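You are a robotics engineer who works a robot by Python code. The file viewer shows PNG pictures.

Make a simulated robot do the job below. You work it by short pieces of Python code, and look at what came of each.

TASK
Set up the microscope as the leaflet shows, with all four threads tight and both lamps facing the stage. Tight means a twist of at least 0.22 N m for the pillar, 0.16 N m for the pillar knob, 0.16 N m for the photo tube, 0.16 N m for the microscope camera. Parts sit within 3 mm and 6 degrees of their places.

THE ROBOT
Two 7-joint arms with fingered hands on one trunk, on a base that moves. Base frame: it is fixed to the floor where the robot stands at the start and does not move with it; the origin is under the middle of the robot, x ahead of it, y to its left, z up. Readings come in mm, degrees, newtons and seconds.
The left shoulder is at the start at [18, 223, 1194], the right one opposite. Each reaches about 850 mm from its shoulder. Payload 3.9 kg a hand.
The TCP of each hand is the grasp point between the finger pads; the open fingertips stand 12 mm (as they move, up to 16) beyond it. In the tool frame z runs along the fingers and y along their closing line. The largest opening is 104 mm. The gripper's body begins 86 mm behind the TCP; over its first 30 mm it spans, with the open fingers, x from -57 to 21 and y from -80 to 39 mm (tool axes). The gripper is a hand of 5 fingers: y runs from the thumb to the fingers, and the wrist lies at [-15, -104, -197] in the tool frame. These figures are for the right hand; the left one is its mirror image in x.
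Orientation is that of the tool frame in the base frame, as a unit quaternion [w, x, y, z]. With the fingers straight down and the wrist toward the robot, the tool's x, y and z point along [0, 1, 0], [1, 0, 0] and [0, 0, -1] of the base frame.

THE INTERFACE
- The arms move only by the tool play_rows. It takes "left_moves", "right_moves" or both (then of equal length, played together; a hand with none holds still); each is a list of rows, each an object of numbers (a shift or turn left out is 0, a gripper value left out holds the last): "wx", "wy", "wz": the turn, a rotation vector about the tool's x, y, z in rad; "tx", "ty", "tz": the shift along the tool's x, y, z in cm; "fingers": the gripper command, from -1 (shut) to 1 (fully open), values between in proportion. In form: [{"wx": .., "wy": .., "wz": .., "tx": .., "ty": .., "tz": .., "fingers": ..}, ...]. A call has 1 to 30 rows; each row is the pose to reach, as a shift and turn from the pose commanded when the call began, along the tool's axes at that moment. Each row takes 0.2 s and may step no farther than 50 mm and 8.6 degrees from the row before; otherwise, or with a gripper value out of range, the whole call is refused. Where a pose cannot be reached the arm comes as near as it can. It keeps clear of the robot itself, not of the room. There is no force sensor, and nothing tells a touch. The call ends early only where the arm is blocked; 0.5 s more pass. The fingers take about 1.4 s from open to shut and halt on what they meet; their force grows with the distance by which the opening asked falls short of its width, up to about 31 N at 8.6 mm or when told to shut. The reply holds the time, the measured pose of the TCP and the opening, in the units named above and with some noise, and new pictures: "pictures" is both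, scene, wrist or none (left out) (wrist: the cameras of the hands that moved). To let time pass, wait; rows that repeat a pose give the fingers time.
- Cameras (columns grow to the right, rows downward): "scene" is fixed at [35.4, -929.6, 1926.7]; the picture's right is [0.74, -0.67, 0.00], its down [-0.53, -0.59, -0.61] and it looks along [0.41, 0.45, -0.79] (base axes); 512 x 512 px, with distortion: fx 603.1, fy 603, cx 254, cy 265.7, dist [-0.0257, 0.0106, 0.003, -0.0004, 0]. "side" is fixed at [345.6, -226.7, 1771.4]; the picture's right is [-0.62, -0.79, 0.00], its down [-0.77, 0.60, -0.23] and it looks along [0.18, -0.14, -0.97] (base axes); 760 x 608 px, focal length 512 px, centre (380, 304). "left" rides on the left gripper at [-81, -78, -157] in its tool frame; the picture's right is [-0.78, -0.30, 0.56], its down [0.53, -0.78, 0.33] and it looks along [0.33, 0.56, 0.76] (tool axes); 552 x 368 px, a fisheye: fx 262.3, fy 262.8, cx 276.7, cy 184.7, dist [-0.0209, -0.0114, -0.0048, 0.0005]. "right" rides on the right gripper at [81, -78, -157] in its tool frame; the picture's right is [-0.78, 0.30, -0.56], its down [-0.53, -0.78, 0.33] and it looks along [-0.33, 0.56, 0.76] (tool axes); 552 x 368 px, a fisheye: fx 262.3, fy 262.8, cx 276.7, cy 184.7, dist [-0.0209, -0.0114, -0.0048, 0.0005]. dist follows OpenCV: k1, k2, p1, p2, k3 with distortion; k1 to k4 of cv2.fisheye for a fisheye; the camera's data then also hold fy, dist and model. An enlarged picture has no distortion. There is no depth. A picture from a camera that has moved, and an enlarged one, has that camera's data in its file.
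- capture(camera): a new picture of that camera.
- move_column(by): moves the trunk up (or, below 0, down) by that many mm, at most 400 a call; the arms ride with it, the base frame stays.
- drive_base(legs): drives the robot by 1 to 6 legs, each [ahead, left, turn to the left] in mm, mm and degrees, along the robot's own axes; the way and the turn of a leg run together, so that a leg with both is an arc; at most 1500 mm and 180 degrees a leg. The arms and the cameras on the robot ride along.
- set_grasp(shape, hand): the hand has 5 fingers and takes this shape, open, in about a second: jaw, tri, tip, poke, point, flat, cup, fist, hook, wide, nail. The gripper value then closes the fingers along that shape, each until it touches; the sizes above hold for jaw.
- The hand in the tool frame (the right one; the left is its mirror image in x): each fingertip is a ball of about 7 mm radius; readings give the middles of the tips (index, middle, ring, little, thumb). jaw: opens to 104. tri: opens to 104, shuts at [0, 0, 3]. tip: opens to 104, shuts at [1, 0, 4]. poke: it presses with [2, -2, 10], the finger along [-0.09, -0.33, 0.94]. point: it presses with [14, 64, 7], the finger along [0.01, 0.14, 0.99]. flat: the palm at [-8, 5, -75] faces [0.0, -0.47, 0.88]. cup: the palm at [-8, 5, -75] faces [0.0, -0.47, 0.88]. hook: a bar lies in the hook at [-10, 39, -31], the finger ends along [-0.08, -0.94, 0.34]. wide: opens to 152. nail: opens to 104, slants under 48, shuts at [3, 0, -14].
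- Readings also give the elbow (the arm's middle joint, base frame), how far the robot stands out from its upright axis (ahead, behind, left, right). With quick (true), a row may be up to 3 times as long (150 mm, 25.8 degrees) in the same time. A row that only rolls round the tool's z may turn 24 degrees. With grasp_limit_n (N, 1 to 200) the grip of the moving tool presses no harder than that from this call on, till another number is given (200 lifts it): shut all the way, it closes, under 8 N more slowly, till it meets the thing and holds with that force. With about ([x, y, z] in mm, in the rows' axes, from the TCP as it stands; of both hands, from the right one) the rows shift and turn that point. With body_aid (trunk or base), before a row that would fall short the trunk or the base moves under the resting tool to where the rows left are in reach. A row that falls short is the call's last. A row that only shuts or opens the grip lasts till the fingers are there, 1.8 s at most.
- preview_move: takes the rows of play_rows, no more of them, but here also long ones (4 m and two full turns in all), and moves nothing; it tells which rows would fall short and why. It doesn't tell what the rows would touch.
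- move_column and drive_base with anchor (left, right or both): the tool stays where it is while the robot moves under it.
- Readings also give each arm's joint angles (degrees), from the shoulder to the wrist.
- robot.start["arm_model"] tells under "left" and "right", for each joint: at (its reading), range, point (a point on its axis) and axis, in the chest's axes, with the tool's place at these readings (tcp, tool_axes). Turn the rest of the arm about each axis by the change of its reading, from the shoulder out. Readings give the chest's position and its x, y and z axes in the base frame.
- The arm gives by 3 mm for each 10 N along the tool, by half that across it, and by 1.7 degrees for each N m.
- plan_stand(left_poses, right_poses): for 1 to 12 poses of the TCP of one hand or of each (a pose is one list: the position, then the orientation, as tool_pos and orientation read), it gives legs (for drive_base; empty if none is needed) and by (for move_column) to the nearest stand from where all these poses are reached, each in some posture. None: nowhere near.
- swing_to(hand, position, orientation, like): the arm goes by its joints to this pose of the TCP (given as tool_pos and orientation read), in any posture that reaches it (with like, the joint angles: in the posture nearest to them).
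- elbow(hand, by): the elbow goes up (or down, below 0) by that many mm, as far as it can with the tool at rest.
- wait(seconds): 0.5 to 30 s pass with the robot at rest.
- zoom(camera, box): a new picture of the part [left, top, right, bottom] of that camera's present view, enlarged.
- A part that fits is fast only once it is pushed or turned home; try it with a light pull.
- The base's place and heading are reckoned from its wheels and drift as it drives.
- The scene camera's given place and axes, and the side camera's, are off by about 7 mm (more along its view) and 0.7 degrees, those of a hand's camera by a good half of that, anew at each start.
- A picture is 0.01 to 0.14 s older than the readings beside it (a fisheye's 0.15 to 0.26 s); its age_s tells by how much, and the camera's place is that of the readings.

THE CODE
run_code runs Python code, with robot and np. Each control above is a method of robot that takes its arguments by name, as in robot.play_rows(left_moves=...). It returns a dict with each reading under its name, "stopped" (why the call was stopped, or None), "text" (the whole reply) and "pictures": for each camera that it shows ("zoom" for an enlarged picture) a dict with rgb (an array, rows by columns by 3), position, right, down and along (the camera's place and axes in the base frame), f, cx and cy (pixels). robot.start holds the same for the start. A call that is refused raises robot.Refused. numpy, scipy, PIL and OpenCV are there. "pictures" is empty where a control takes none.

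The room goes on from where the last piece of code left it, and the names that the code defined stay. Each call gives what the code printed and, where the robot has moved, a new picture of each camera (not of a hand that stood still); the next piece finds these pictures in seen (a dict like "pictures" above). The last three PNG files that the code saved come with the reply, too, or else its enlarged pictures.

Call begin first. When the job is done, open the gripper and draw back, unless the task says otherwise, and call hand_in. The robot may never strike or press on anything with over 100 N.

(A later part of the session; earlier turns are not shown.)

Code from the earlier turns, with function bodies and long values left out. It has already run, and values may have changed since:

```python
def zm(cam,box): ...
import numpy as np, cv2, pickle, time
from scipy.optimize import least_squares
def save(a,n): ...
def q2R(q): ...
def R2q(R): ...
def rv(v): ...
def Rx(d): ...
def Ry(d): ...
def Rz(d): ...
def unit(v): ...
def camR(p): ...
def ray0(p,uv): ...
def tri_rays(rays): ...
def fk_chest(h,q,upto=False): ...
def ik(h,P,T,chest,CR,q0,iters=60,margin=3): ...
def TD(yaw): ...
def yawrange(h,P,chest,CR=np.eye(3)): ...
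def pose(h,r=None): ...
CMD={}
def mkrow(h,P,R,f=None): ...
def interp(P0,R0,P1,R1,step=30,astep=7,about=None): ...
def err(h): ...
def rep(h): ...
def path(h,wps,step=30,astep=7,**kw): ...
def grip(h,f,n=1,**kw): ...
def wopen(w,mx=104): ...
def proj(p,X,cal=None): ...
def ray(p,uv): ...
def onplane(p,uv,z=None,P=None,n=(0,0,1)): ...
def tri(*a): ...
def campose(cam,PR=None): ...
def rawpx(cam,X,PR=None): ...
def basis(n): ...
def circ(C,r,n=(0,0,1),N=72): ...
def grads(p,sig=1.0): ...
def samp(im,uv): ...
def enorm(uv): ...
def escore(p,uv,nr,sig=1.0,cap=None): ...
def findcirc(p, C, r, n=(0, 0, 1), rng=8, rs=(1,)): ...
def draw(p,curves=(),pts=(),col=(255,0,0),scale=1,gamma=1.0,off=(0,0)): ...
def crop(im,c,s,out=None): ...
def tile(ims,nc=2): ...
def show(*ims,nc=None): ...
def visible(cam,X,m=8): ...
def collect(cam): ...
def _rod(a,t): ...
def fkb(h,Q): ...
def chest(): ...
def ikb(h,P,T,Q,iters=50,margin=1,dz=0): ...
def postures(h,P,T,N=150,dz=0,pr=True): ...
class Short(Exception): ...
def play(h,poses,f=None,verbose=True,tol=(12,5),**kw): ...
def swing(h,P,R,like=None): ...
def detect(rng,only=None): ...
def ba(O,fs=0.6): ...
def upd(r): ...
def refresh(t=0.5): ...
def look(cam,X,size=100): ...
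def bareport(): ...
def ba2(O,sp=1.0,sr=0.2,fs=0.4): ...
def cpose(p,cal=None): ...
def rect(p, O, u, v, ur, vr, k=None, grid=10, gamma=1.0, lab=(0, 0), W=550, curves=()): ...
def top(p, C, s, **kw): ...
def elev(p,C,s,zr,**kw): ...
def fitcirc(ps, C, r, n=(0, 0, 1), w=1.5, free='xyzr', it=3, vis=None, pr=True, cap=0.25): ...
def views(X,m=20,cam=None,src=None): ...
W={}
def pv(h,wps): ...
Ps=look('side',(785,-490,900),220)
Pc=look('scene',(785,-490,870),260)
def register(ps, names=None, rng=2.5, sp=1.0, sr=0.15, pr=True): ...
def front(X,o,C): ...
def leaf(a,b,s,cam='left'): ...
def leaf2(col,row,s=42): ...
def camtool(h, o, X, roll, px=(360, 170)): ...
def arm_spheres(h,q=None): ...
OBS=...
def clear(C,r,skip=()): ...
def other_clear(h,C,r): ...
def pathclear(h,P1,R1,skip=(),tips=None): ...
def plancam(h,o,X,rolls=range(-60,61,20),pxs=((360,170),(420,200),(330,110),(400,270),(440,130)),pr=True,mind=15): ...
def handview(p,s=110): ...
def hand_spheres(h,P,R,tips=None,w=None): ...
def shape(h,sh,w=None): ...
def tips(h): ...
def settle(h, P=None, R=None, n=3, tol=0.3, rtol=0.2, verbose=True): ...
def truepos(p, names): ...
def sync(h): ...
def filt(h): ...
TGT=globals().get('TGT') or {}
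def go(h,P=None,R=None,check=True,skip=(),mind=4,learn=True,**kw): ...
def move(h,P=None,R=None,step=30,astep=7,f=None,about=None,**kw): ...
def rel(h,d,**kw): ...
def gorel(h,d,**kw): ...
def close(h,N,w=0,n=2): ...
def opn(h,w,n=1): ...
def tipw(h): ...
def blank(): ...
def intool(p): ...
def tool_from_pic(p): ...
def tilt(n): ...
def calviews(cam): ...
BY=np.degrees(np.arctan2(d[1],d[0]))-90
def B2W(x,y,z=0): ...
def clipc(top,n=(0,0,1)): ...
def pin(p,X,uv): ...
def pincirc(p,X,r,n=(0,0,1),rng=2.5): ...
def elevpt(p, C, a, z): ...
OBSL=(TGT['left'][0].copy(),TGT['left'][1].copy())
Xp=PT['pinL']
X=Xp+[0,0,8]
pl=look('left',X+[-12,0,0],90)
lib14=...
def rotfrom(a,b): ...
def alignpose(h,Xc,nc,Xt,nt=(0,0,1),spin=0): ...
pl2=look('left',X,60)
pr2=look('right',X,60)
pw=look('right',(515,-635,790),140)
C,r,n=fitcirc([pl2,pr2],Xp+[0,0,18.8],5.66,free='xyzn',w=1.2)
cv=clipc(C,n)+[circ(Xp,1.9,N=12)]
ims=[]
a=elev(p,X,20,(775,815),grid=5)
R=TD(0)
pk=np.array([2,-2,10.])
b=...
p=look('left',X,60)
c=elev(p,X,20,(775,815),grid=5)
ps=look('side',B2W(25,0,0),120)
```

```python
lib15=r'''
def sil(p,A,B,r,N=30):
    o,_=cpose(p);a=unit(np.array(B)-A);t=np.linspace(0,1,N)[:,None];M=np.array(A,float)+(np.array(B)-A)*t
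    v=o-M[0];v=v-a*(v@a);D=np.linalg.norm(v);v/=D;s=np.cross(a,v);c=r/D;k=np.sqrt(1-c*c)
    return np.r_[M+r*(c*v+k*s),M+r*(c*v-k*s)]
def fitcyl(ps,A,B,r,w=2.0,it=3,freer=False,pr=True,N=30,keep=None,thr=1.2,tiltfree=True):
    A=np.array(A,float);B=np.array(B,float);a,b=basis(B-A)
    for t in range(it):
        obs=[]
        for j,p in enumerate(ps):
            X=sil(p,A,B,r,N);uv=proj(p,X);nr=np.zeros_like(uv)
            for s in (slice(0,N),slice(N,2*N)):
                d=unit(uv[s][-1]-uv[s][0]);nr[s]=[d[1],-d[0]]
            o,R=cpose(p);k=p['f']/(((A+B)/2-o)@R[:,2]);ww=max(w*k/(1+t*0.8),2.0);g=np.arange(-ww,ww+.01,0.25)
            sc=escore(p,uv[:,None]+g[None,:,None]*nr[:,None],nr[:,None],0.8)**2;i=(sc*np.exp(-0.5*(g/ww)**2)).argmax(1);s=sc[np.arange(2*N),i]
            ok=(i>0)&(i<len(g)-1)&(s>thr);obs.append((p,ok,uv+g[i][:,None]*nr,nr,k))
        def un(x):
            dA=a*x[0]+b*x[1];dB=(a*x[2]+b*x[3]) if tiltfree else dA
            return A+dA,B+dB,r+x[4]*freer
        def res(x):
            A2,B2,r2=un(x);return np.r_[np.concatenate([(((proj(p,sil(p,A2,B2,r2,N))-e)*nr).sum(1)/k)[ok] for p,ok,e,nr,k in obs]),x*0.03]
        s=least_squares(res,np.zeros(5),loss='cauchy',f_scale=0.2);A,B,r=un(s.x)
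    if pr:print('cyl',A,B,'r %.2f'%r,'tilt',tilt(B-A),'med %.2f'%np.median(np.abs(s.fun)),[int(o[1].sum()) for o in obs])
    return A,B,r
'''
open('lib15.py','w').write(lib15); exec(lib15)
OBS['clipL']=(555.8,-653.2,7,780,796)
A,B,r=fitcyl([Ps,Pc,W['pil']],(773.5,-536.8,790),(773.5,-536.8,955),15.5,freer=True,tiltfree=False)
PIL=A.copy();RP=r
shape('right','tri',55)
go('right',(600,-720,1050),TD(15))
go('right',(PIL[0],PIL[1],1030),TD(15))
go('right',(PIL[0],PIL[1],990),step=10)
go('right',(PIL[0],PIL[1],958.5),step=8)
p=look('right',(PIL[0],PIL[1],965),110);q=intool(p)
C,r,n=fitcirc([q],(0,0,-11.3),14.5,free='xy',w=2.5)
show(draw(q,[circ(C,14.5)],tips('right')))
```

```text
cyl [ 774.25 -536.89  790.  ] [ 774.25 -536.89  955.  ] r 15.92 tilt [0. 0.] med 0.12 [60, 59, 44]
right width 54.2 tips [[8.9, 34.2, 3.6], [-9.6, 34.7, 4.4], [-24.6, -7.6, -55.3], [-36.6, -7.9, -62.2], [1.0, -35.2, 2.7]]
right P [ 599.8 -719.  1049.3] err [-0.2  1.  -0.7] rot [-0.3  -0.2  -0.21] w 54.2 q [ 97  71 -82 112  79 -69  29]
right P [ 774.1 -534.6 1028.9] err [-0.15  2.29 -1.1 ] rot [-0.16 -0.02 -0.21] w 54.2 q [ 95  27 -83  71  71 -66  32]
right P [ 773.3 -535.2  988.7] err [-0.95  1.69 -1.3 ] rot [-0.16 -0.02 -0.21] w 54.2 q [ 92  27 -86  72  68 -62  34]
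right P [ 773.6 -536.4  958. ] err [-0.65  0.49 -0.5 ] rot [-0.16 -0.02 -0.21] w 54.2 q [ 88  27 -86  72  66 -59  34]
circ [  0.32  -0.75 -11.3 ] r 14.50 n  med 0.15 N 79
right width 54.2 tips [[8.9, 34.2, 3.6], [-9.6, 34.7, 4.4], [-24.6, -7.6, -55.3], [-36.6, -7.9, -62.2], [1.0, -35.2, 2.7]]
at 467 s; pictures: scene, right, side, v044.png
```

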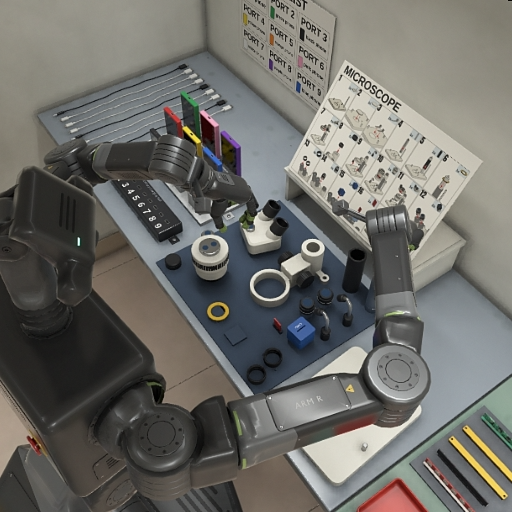

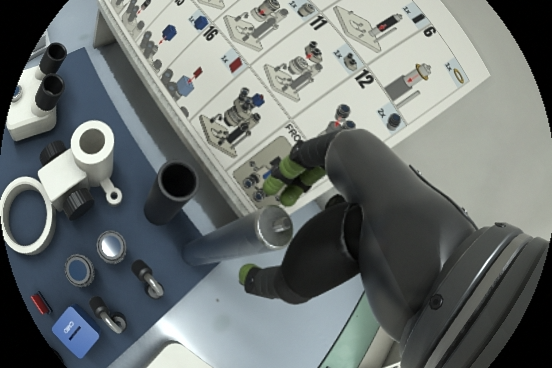

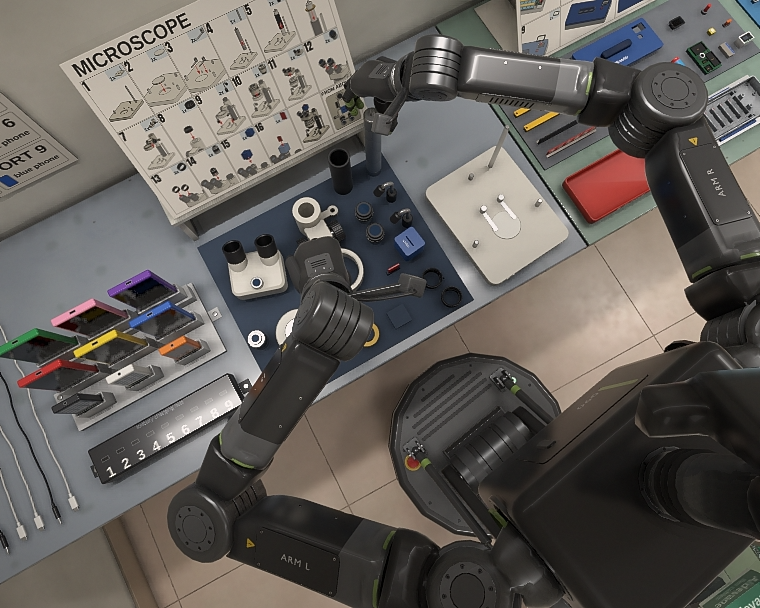

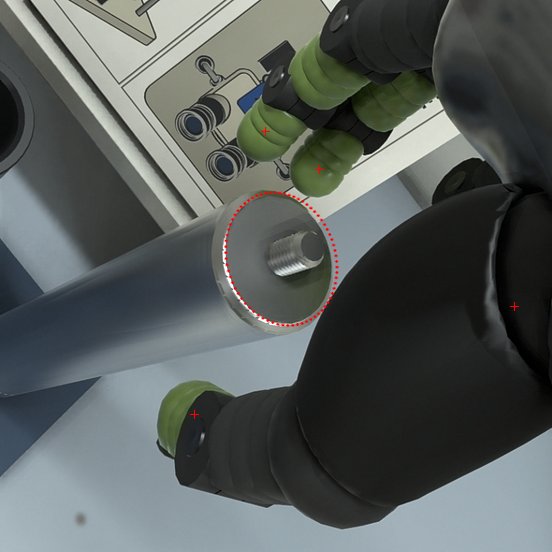

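```python
opn('right',38)
close('right',22)
OBS.pop('pillar')
a=intool(look('right',pose('right')[0],110))
rel('right',(0,0,8),step=2);refresh(3);tips('right')
b=intool(look('right',pose('right')[0],110))
for q in (a,b):C,r,n=fitcirc([q],(0,0,-11.3),14.5,free='xy',w=2.5)
show(a,draw(b,[circ(C,14.5)]))
```

```text
right width 38.5 tips [[9.1, 25.4, 4.0], [-8.8, 25.7, 4.5], [-24.6, -7.6, -55.3], [-35.5, -8.0, -62.3], [-0.1, -25.9, 2.3]]
right width 24.1 tips [[8.4, 17.2, 4.2], [-8.9, 16.2, 3.2], [-24.1, -6.7, -62.3], [-36.8, -7.0, -67.5], [0.0, -22.5, 2.4]]
right P [ 774.6 -537.1  965.4] err [ 0.35 -0.21 -1.1 ] rot [0.28 0.36 0.44] w 20.7 q [ 89  28 -85  71  67 -60  33]
right width 21.2 tips [[8.4, 17.2, 4.2], [-8.9, 16.2, 3.2], [-24.7, -3.6, -66.0], [-36.8, -6.1, -70.4], [0.0, -22.5, 2.4]]
circ [  1.15  -1.62 -11.3 ] r 14.50 n  med 0.27 N 92
circ [  1.27  -1.79 -11.3 ] r 14.50 n  med 0.28 N 87
at 474 s; pictures: scene, right, side, v045.png
```

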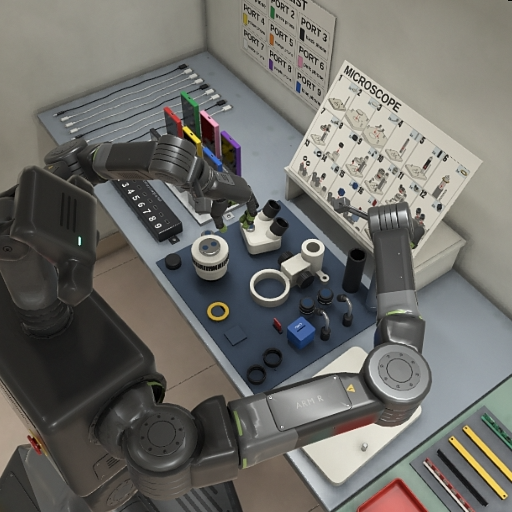

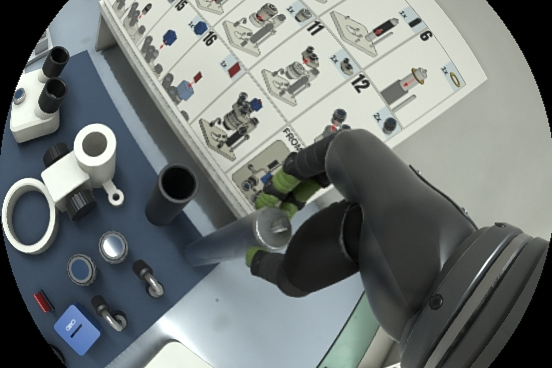

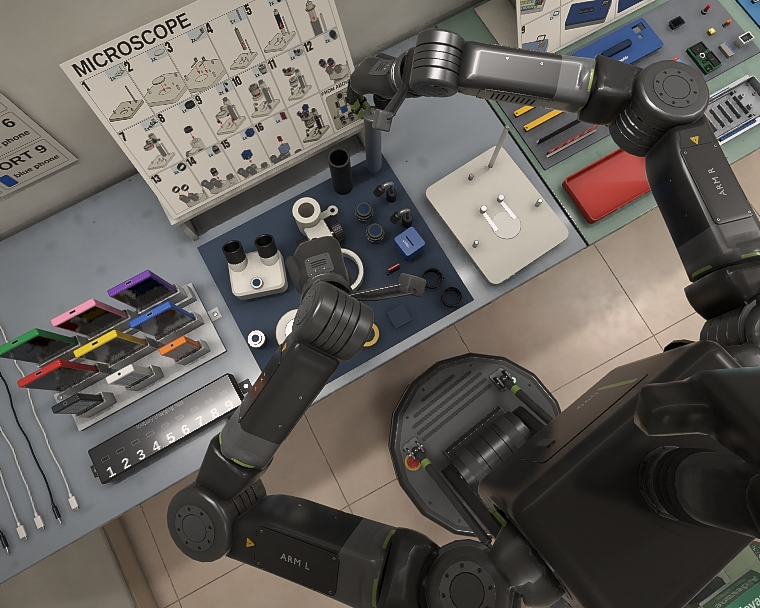

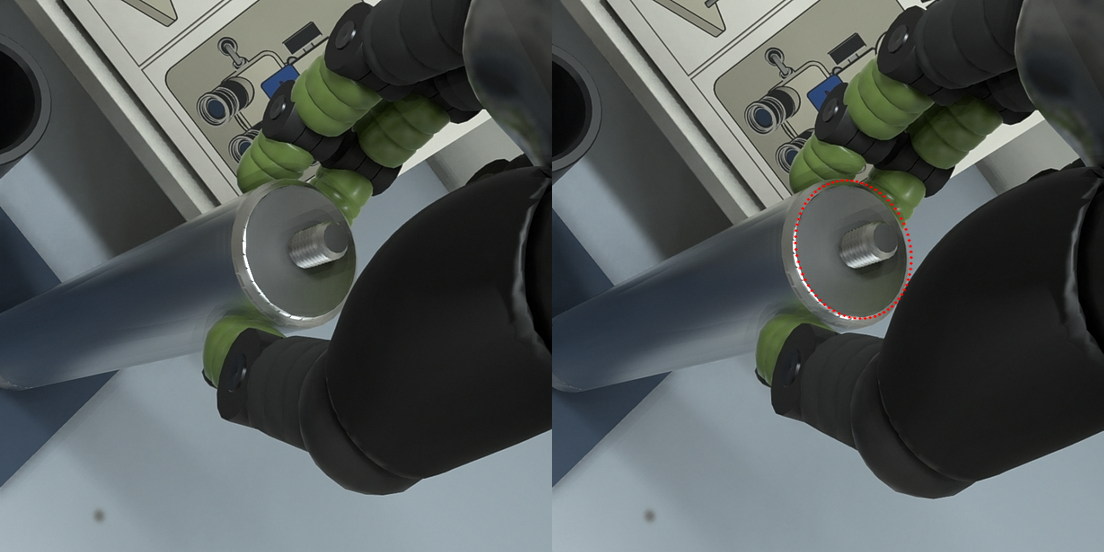

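```python
ST=B2W(125,0,15);print(ST)
rel('right',(0,0,55),step=12)
go('right',(740,-620,1022),TD(30),step=15,astep=5)
go('right',(ST[0],ST[1],1022),TD(70),step=15,astep=5)
go('right',(ST[0],ST[1],1002),TD(120),step=15,astep=5);tips('right')
PR=plancam('left',(520,-450,900),(627,-680,830),rolls=range(-90,91,30),mind=30)
print(pathclear('left',*PR))
```

```text
[ 627.09 -680.34  795.57]
right P [ 774.  -537.9 1022. ] err [-0.25 -1.01  0.5 ] rot [0.28 0.36 0.44] w 20.8 q [ 94  27 -83  71  71 -65  31]
right P [ 739.8 -621.5 1021.1] err [-0.2 -1.5 -0.9] rot [ 0.2  -0.11  0.41] w 19.7 q [ 90  42 -79  78  83 -62   6]
right P [ 627.7 -681.  1019.2] err [ 0.61 -0.66 -2.8 ] rot [0.02 0.11 0.08] w 19.7 q [ 84  57 -70  87 110 -75 -42]
right P [ 627.3 -679.8 1002.1] err [0.21 0.54 0.1 ] rot [0.22 0.06 0.27] w 19.7 q [  85   41  -70   62  116 -105  -93]
right width 19.7 tips [[8.4, 17.2, 4.2], [-9.6, 15.4, 4.2], [-24.7, -3.6, -66.0], [-36.8, -6.1, -70.4], [-2.4, -22.0, 2.8]]
cam pose [ 668.38 -573.58  897.58] z [ 0.79 -0.31 -0.53] y [-0.26 -0.95  0.16] [ 66.  14. -86.  85.  27. -18. -21.] clear 48.0 (330, 110) 60
[(48.0, 'lamp2'), (51.3, 'lamp1'), (68.1, 'otherarm')]
at 483 s; pictures: scene, right, side
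```

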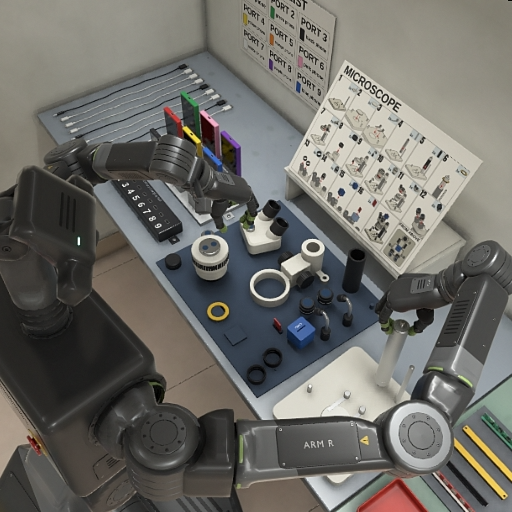

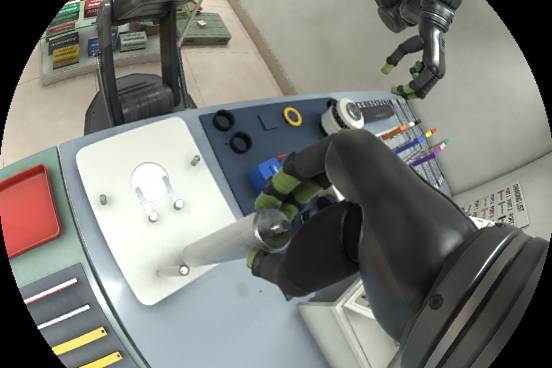

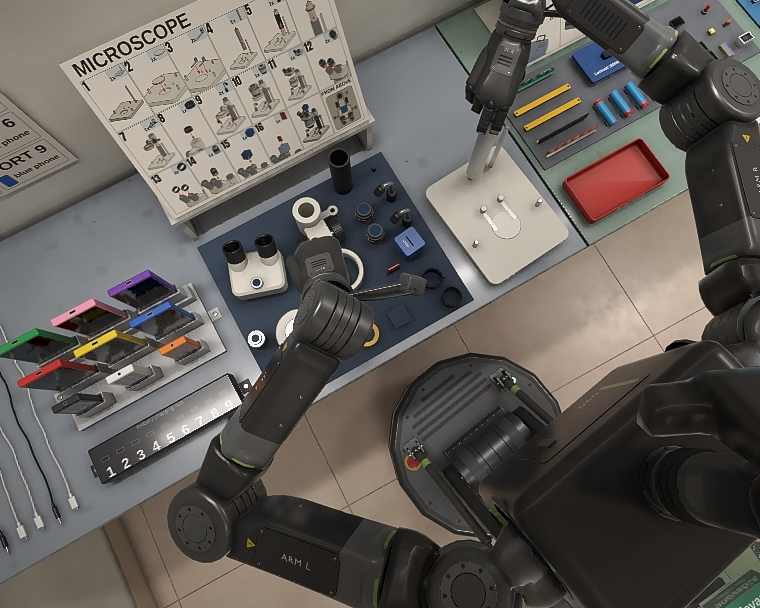

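```python
go('left',PR[0]+[-30,80,70],PR[1]);go('left',*PR)
def pilviews(z=870,s=230):
    return [look(c,(ST[0],ST[1],z),s) for c in ('left','side','scene')]
pl,ps,pc=pilviews();plb=look('left',ST+[0,0,10],70)
pw=look('left',B2W(40,20,10),170);register([pw],['lampL','recess','lampR']);pl['fix']=plb['fix']=pw['fix']
A,B,r=fitcyl([pl,ps,pc],(ST[0],ST[1],815),(ST[0],ST[1],940),15.95,w=4,it=4)
cv=[sil(pl,A,B,r),circ(ST,4.6,N=16)]
show(elev(plb,ST,30,(772,832),grid=5,curves=cv),elev(pl,ST,100,(770,970),grid=20,curves=cv),draw(ps,[sil(ps,A,B,r),circ(ST,4.6,N=16)])[:550,100:650],draw(pc,[sil(pc,A,B,r),circ(ST,4.6,N=16)]))
```

```text
left P [ 637.3 -494.   968.1] err [-1.08 -0.42  0.52] rot [ 0.15 -0.11 -0.16] w 27.6 q [ 72  30 -84 106  35 -24 -22]
left P [ 667.7 -573.2  897.4] err [-0.68  0.38 -0.18] rot [ 0.2  -0.1  -0.01] w 27.6 q [ 65  14 -85  86  28 -19 -24]
reg [-0.3   2.67 -1.68] [-0.14 -0.08  0.52] [('lampL', 0.22), ('lampR', 0.26)]
cyl [ 627.33 -683.08  815.  ] [ 627.78 -683.63  940.  ] r 15.95 tilt [ 0.21 -0.25] med 0.09 [33, 60, 60]
at 489 s; pictures: scene, left, side, v046.png
```

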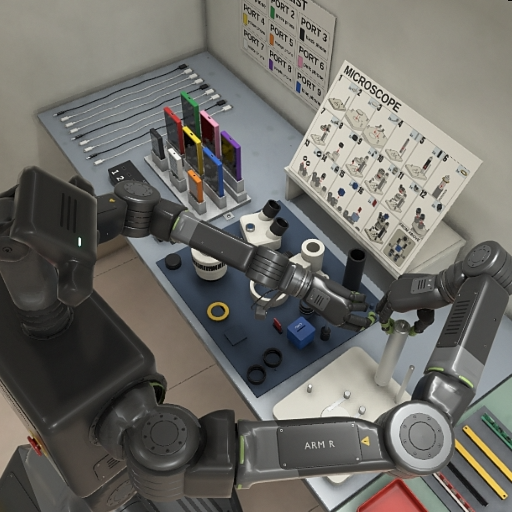

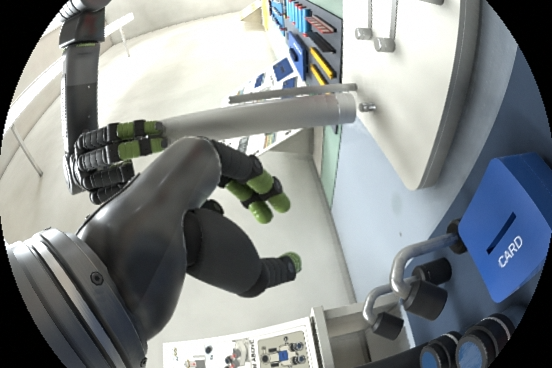

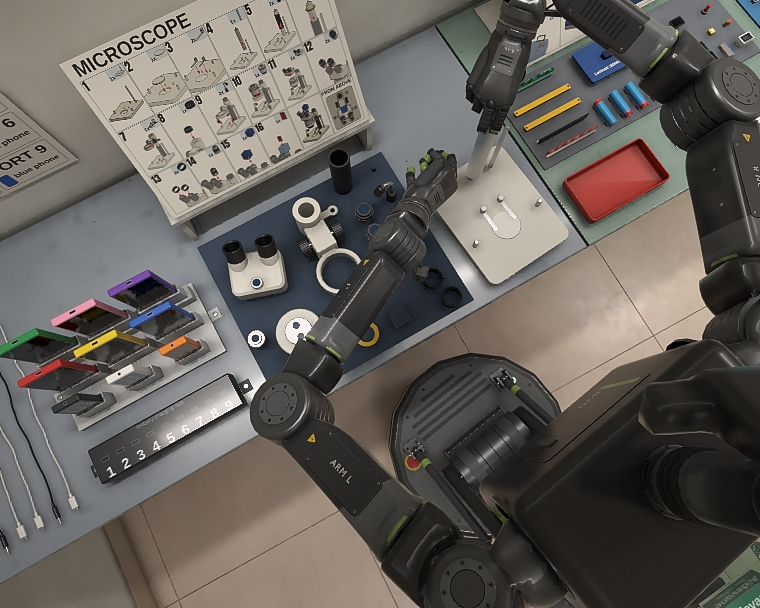

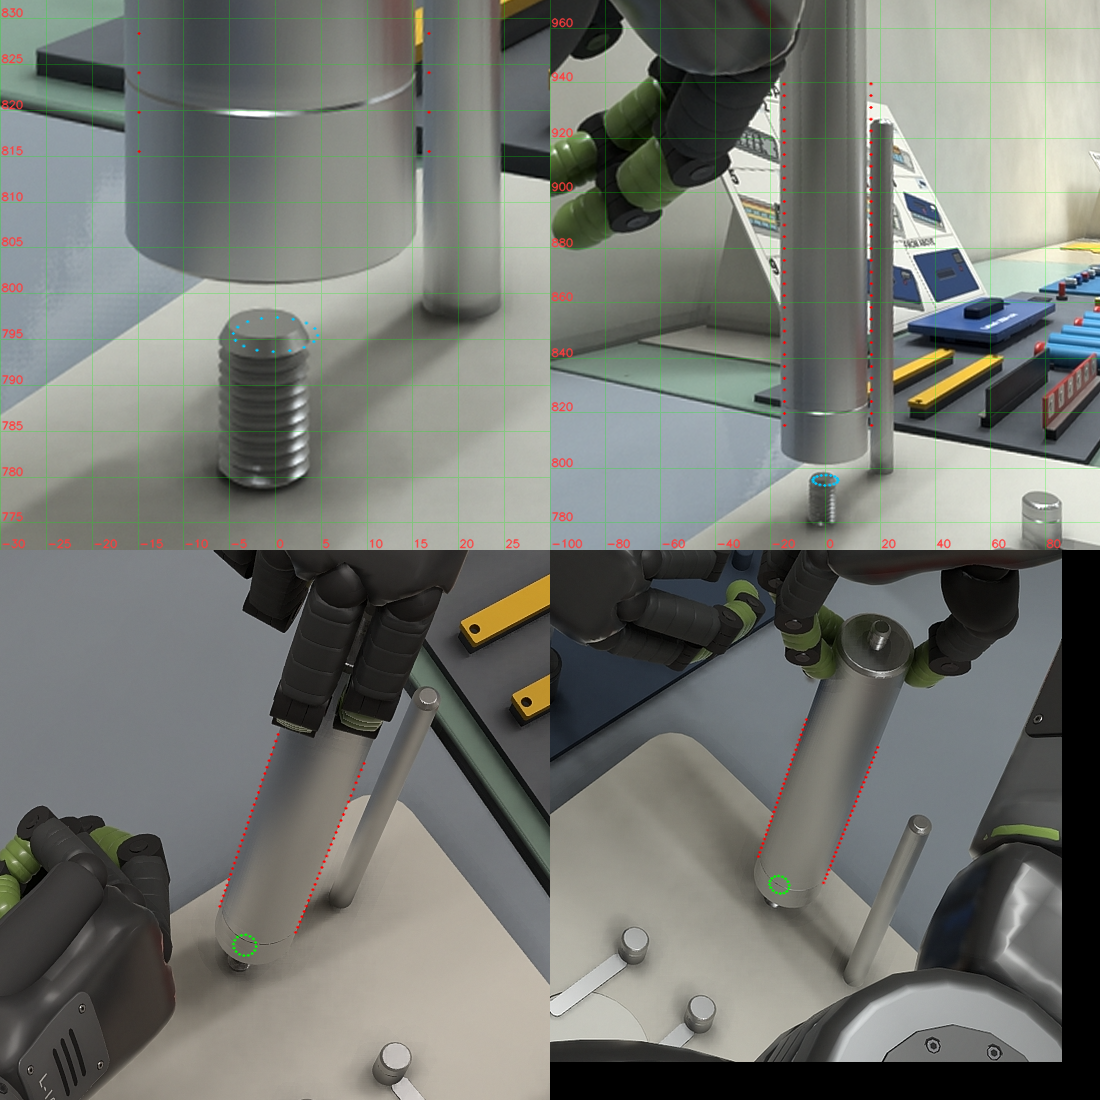

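```python
pl['fix']=None;plb['fix']=pw['fix'];uvs=elevpt(plb,ST,-1.2,796.3);print(pin(plb,ST,uvs));LF=plb['fix']
def pilcheck(z0=815,sh=True):
    pl,ps,pc=pilviews();pl['fix']=LF;plb=look('left',ST+[0,0,10],70);plb['fix']=LF
    A,B,r=fitcyl([ps,pc],(ST[0],ST[1],z0),(ST[0],ST[1],930),15.95,w=3,it=4);print('off',A-ST,B-ST)
    if sh:show(elev(plb,ST,30,(772,832),grid=5,curves=[sil(plb,A,B,r),circ(ST,4.6,N=16)]))
    return A,B,plb
rel('right',(-0.1,2.9,-8),step=3)
A,B,_=pilcheck(808)
```

```text
[-0.03  1.07 -2.41]
right P [ 628.3 -678.   994.4] err [ 1.31 -0.56  0.4 ] rot [0.11 0.03 0.16] w 20.5 q [  85   41  -70   62  116 -104  -93]
cyl [ 627.68 -680.31  808.  ] [ 628.35 -680.83  930.  ] r 15.95 tilt [ 0.31 -0.24] med 0.07 [60, 60]
off [ 0.59  0.03 12.43] [  1.26  -0.48 134.43]
at 490 s; pictures: scene, right, side, v047.png
```

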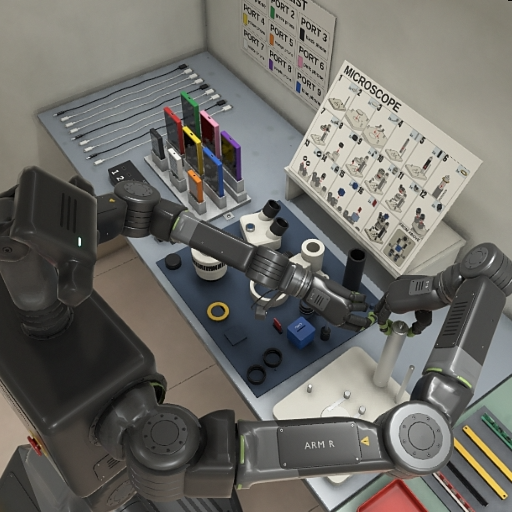

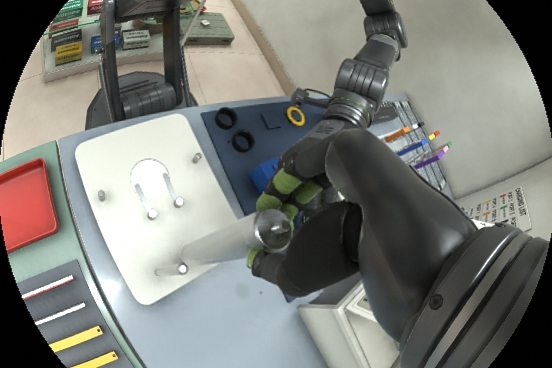

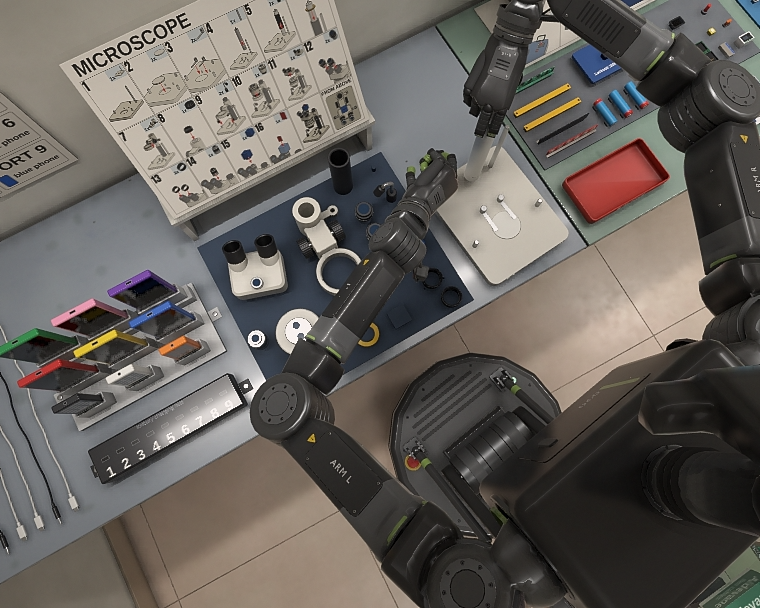

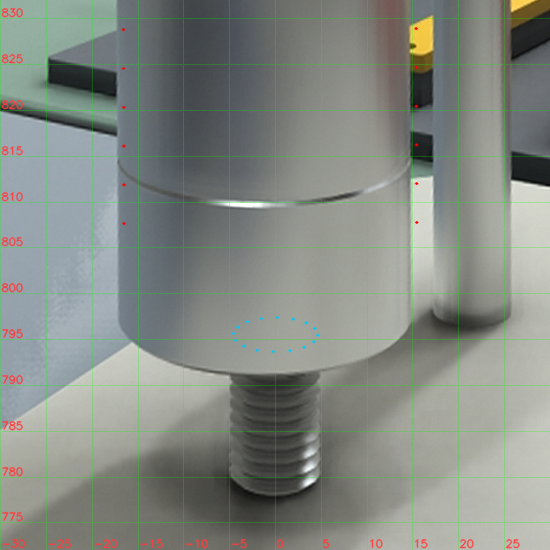

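```python
rel('right',(-0.8,-0.2,-1.5),step=1.5)
ims=[]
for dz in (-3,-3,-3):
    rel('right',(0,0,dz),step=1.5);plb=look('left',ST+[0,0,10],70);plb['fix']=LF;ims.append(elev(plb,ST,22,(770,814),grid=5,W=440))
tips('right');show(*ims,nc=3)
```

```text
right P [ 627.3 -676.2  993.2] err [1.11 1.44 0.7 ] rot [0.22 0.06 0.27] w 20.5 q [  84   41  -70   63  116 -104  -92]
right P [ 628.1 -678.7  989.6] err [ 1.91 -1.06  0.1 ] rot [0.11 0.03 0.02] w 20.5 q [  85   41  -72   63  116 -103  -93]
right P [ 627.4 -678.   987.3] err [ 1.21 -0.36  0.8 ] rot [0.08 0.14 0.13] w 20.5 q [  84   41  -72   63  116 -103  -93]
right P [ 626.5 -678.4  983.3] err [ 0.31 -0.76 -0.2 ] rot [0.19 0.17 0.27] w 19.9 q [  84   41  -72   63  116 -103  -94]
right width 19.8 tips [[8.0, 16.0, 3.7], [-8.6, 15.4, 3.5], [-24.7, -3.6, -66.0], [-36.8, -6.1, -70.4], [-2.4, -22.0, 2.8]]
at 496 s; pictures: scene, right, side, v048.png
```

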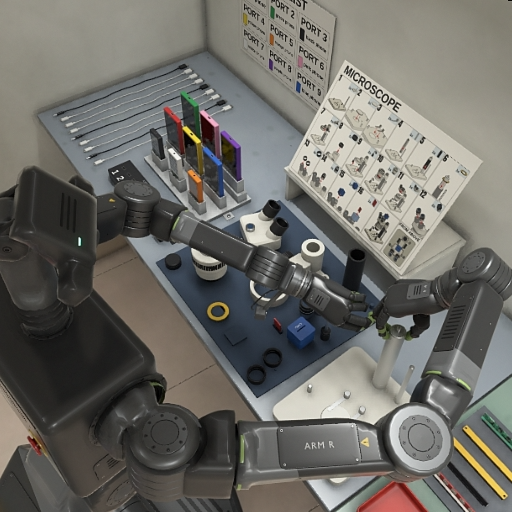

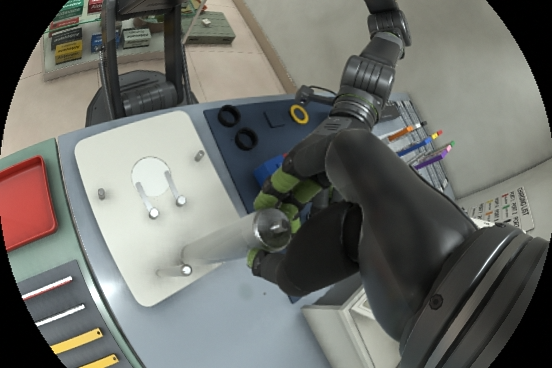

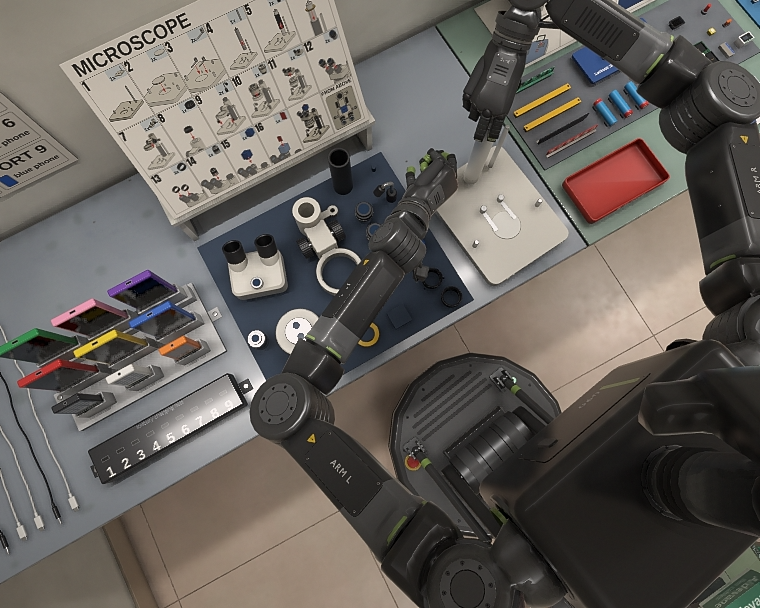

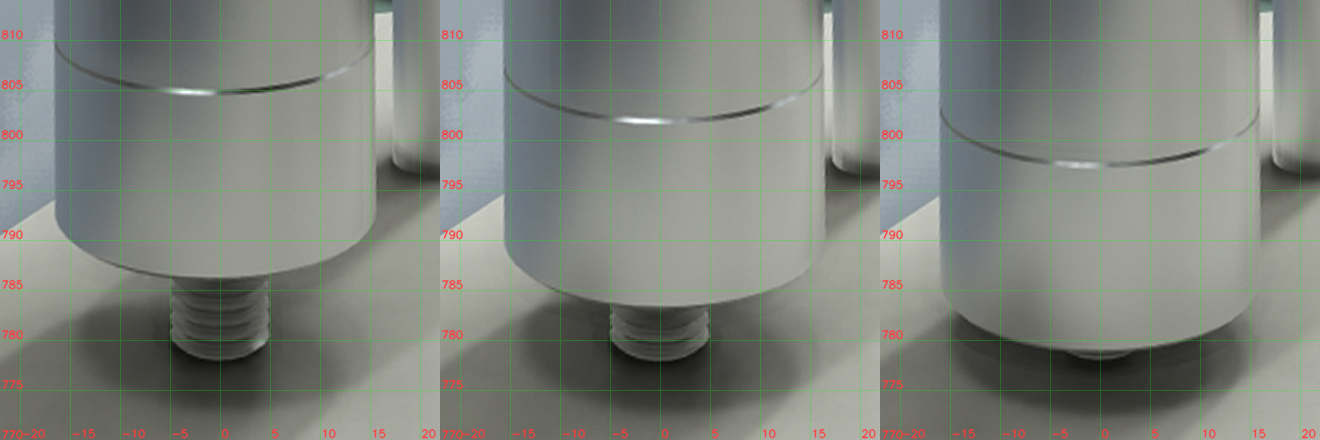

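```python
def groove(z0,w=4,ret=False):
    p=look('left',ST+[0,0,10],70);p['fix']=LF
    C,r,n=fitcirc([p],(ST[0],ST[1],z0),15.95,free='z',w=w,vis=front,pr=False)
    im=elev(p,ST,22,(770,814),grid=0,W=440).astype(float).mean(2)
    band=im[:,120:320];d=np.abs(band[2:-2]*2-band[:-4]-band[4:])
    return p
ims=[]
for dz in (-2,-2,-1.5):
    rel('right',(0,0,dz),step=1.5);plb=look('left',ST+[0,0,10],70);plb['fix']=LF;ims.append(elev(plb,ST,22,(768,812),grid=5,W=440))
tips('right');show(*ims,nc=3)
```

```text
right P [ 626.6 -678.4  983.2] err [ 0.41 -0.76  1.7 ] rot [0.22 0.06 0.27] w 19.8 q [  84   41  -72   63  116 -103  -94]
right P [ 626.9 -678.2  983.1] err [ 0.71 -0.56  3.6 ] rot [0.22 0.06 0.27] w 19.9 q [  84   41  -72   62  116 -103  -94]
right P [ 626.8 -677.7  982.2] err [ 0.61 -0.06  4.2 ] rot [0.22 0.06 0.27] w 19.9 q [  84   41  -72   62  116 -103  -94]
right width 20.5 tips [[7.9, 17.1, 4.0], [-9.1, 14.3, 3.8], [-24.7, -3.6, -66.0], [-36.8, -6.1, -70.4], [0.5, -22.3, 3.2]]
at 499 s; pictures: scene, side, v049.png
```

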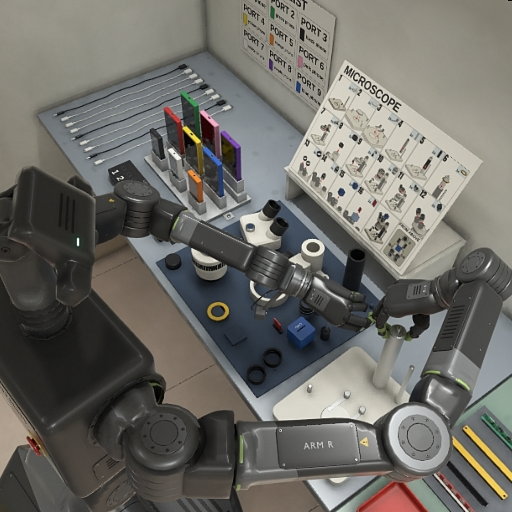

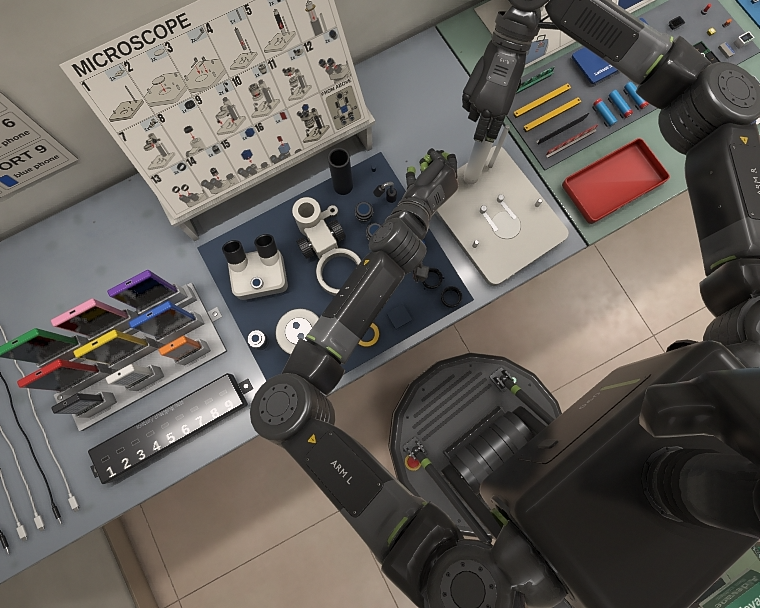

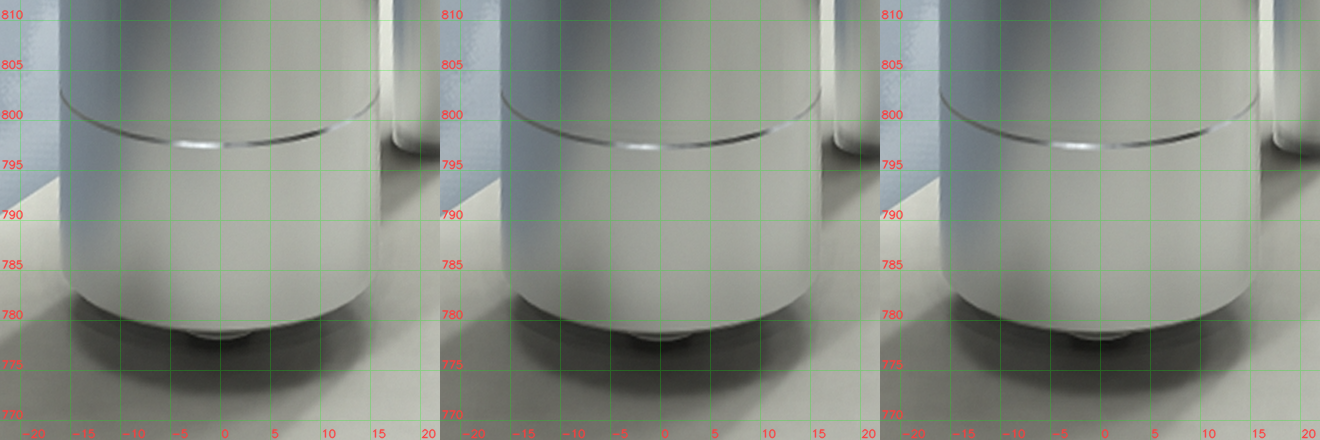

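```python
lib16=r'''
def turn(h,axis,dth,dz=0,astep=6,n=(0,0,1),check=False,**kw):
    P0,R0=TGT[h];axis=np.array(axis,float);N=max(1,int(np.ceil(abs(dth)/astep)));ps=[];n=unit(n)
    for i in range(1,N+1):
        Q=rv(n*np.radians(dth*i/N));ps.append((axis+Q@(P0-axis)+n*dz*i/N,Q@R0))
    if check:
        c=[]
        for P,R in ps:
            C,r=hand_spheres(h,P,R);c+=clear(C,r,check if isinstance(check,list) else ())+[(other_clear(h,C,r),'other')]
        print('min clear',sorted(c)[0],'preview',pv(h,ps[::max(1,N//10)]+[ps[-1]]));return
    TGT[h]=ps[-1]
    try:return play(h,ps,**kw)
    except Exception:TGT[h]=CMD[h];raise
def yawof(R):return np.degrees(np.arctan2(R[1,1],R[0,1]))
def zshift(a,b,k):
    # vertical shift (mm) of picture b against a, both from elev()
    a=cv2.GaussianBlur(a.astype(np.float32).mean(2),(0,0),1);b=cv2.GaussianBlur(b.astype(np.float32).mean(2),(0,0),1)
    ga=np.abs(np.diff(a,axis=0)).mean(1);gb=np.abs(np.diff(b,axis=0)).mean(1);c=np.correlate(gb-gb.mean(),ga-ga.mean(),'full');return -(c.argmax()-len(ga)+1)/k
'''
open('lib16.py','w').write(lib16); exec(lib16)
def gim():
    p=look('left',ST+[0,0,10],70);p['fix']=LF;return elev(p,ST,22,(768,812),grid=5,W=440)
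rel('right',(0,0,2.5),step=2)
turn('right',ST,-160,check=True)
ims=[gim()]
for i in range(2):
    turn('right',ST,-40,-0.15);tips('right');ims.append(gim())
show(*ims,nc=3)
```

```text
right P [ 626.9 -678.   982.3] err [ 0.71 -0.36  1.8 ] rot [0.22 0.06 0.27] w 20.5 q [  84   41  -72   62  116 -103  -94]
min clear (46.9, 'rod') preview None
right P [ 628.7 -677.4  982.3] err [0.56 0.3  1.95] rot [ 0.23 -0.02  0.02] w 20.5 q [ 82  55 -72  83 113 -76 -55]
right width 20.5 tips [[7.9, 17.1, 4.0], [-9.1, 14.3, 3.8], [-24.7, -3.6, -66.0], [-36.8, -6.1, -70.4], [-0.8, -21.0, 3.0]]
right P [ 629.4 -679.3  982.7] err [-0.2  -0.31  2.5 ] rot [-0.1   0.05 -0.05] w 20.5 q [ 83  63 -76 102  88 -59  -3]
right width 20.5 tips [[8.0, 16.5, 4.9], [-9.1, 14.3, 3.8], [-24.7, -3.6, -66.0], [-36.8, -6.1, -70.4], [-0.4, -22.9, 2.9]]
at 505 s; pictures: scene, right, side, v050.png
```

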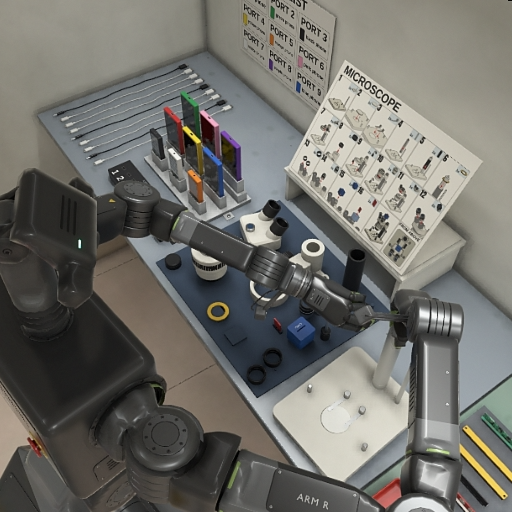

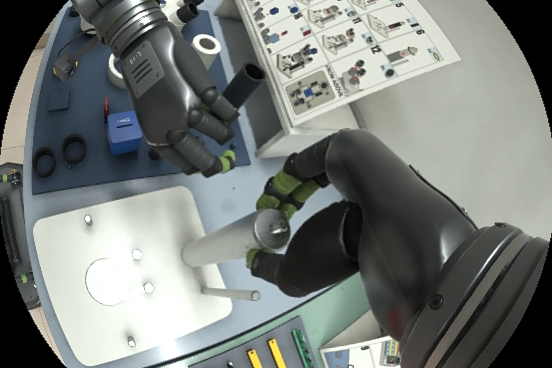

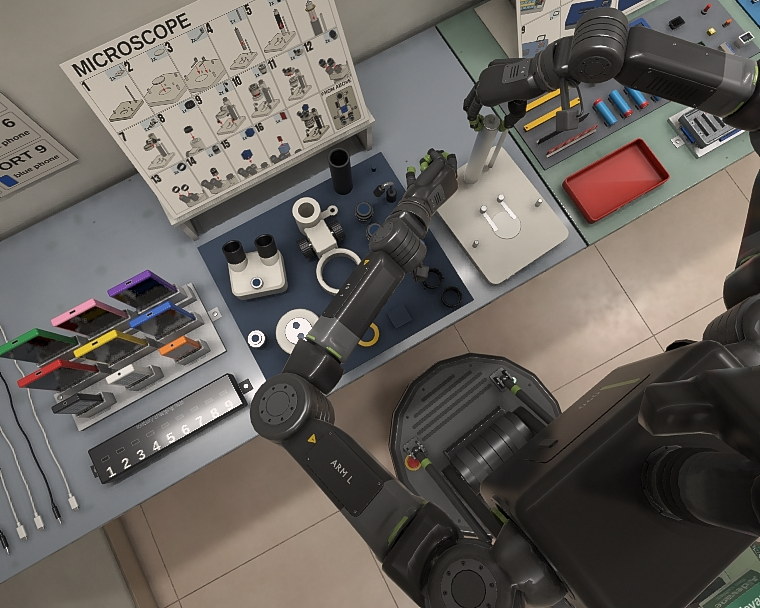

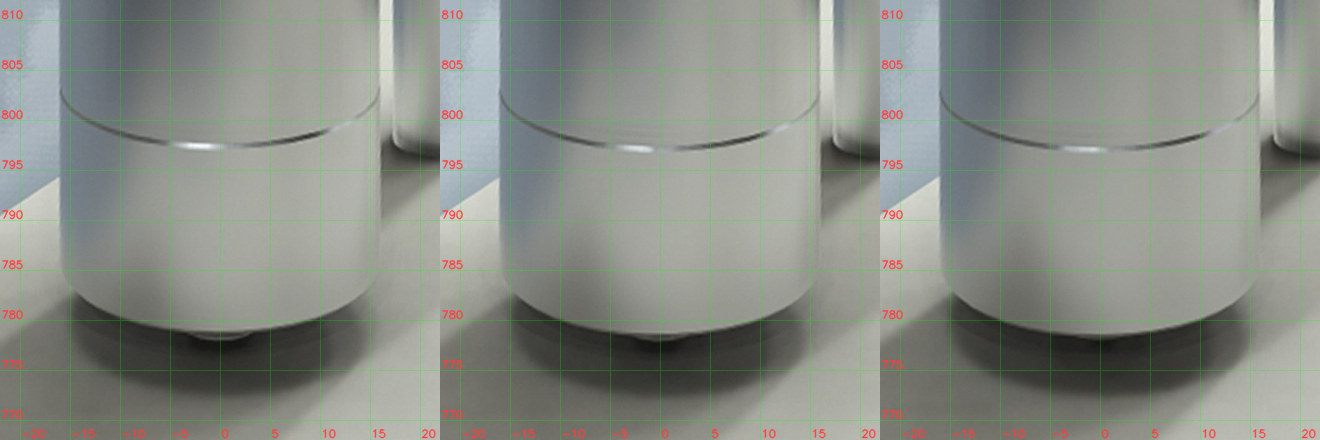

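```python
def gz(im):
    g=im.astype(np.float32).mean(2);band=g[:,270:310];k=10.
    s=np.zeros(len(g));d=np.abs(2*band[3:-3]-band[:-6]-band[6:]).mean(1);s[3:-3]=d;s[235:]=0
    i=s.argmax();w=s[i-2:i+3];y=(np.arange(i-2,i+3)*w).sum()/w.sum()
    rb=np.diff(cv2.GaussianBlur(g[120:200,420:438],(0,0),1.5).mean(1));j=rb.argmin();w=-rb[j-2:j+3];yr=120+(np.arange(j-2,j+3)*w).sum()/w.sum()
    return round(float(812-y/k),2),round(float(812-yr/k),2)
def gim(grid=0):
    p=look('left',ST+[0,0,10],70);p['fix']=LF;return elev(p,ST,22,(768,812),grid=grid,W=440)
print(gz(gim()))
turn('right',ST,-80,-0.35);ims=[gim()];print(gz(ims[-1]))
rel('right',(0,0,1.5),step=2)
opn('right',50);ims.append(gim());print(gz(ims[-1]))
A,B,_=pilcheck(800,sh=False)
show(*ims)
```

```text
(797.7, 797.9)
right P [ 627.6 -682.4  982.1] err [-1.26  0.17  2.25] rot [-0.05  0.1   0.05] w 20.3 q [  85   50  -80  110   50 -101   94]
(797.49, 797.5)
right P [ 627.5 -682.7  982.5] err [-1.36 -0.13  1.15] rot [-0.04  0.36  0.16] w 19.4 q [  86   50  -80  110   51 -101   94]
right width 50.0 tips [[9.2, 31.7, 3.7], [-9.0, 32.5, 4.0], [-25.4, -7.2, -55.6], [-36.8, -8.3, -61.8], [-0.4, -33.7, 3.2]]
(797.4, 797.5)
cyl [ 626.39 -679.51  800.  ] [ 627.77 -682.04  930.  ] r 15.95 tilt [ 0.61 -1.11] med 0.06 [58, 17]
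off [-0.7   0.83  4.43] [  0.68  -1.69 134.43]
at 512 s; pictures: scene, right, side, v051.png
```

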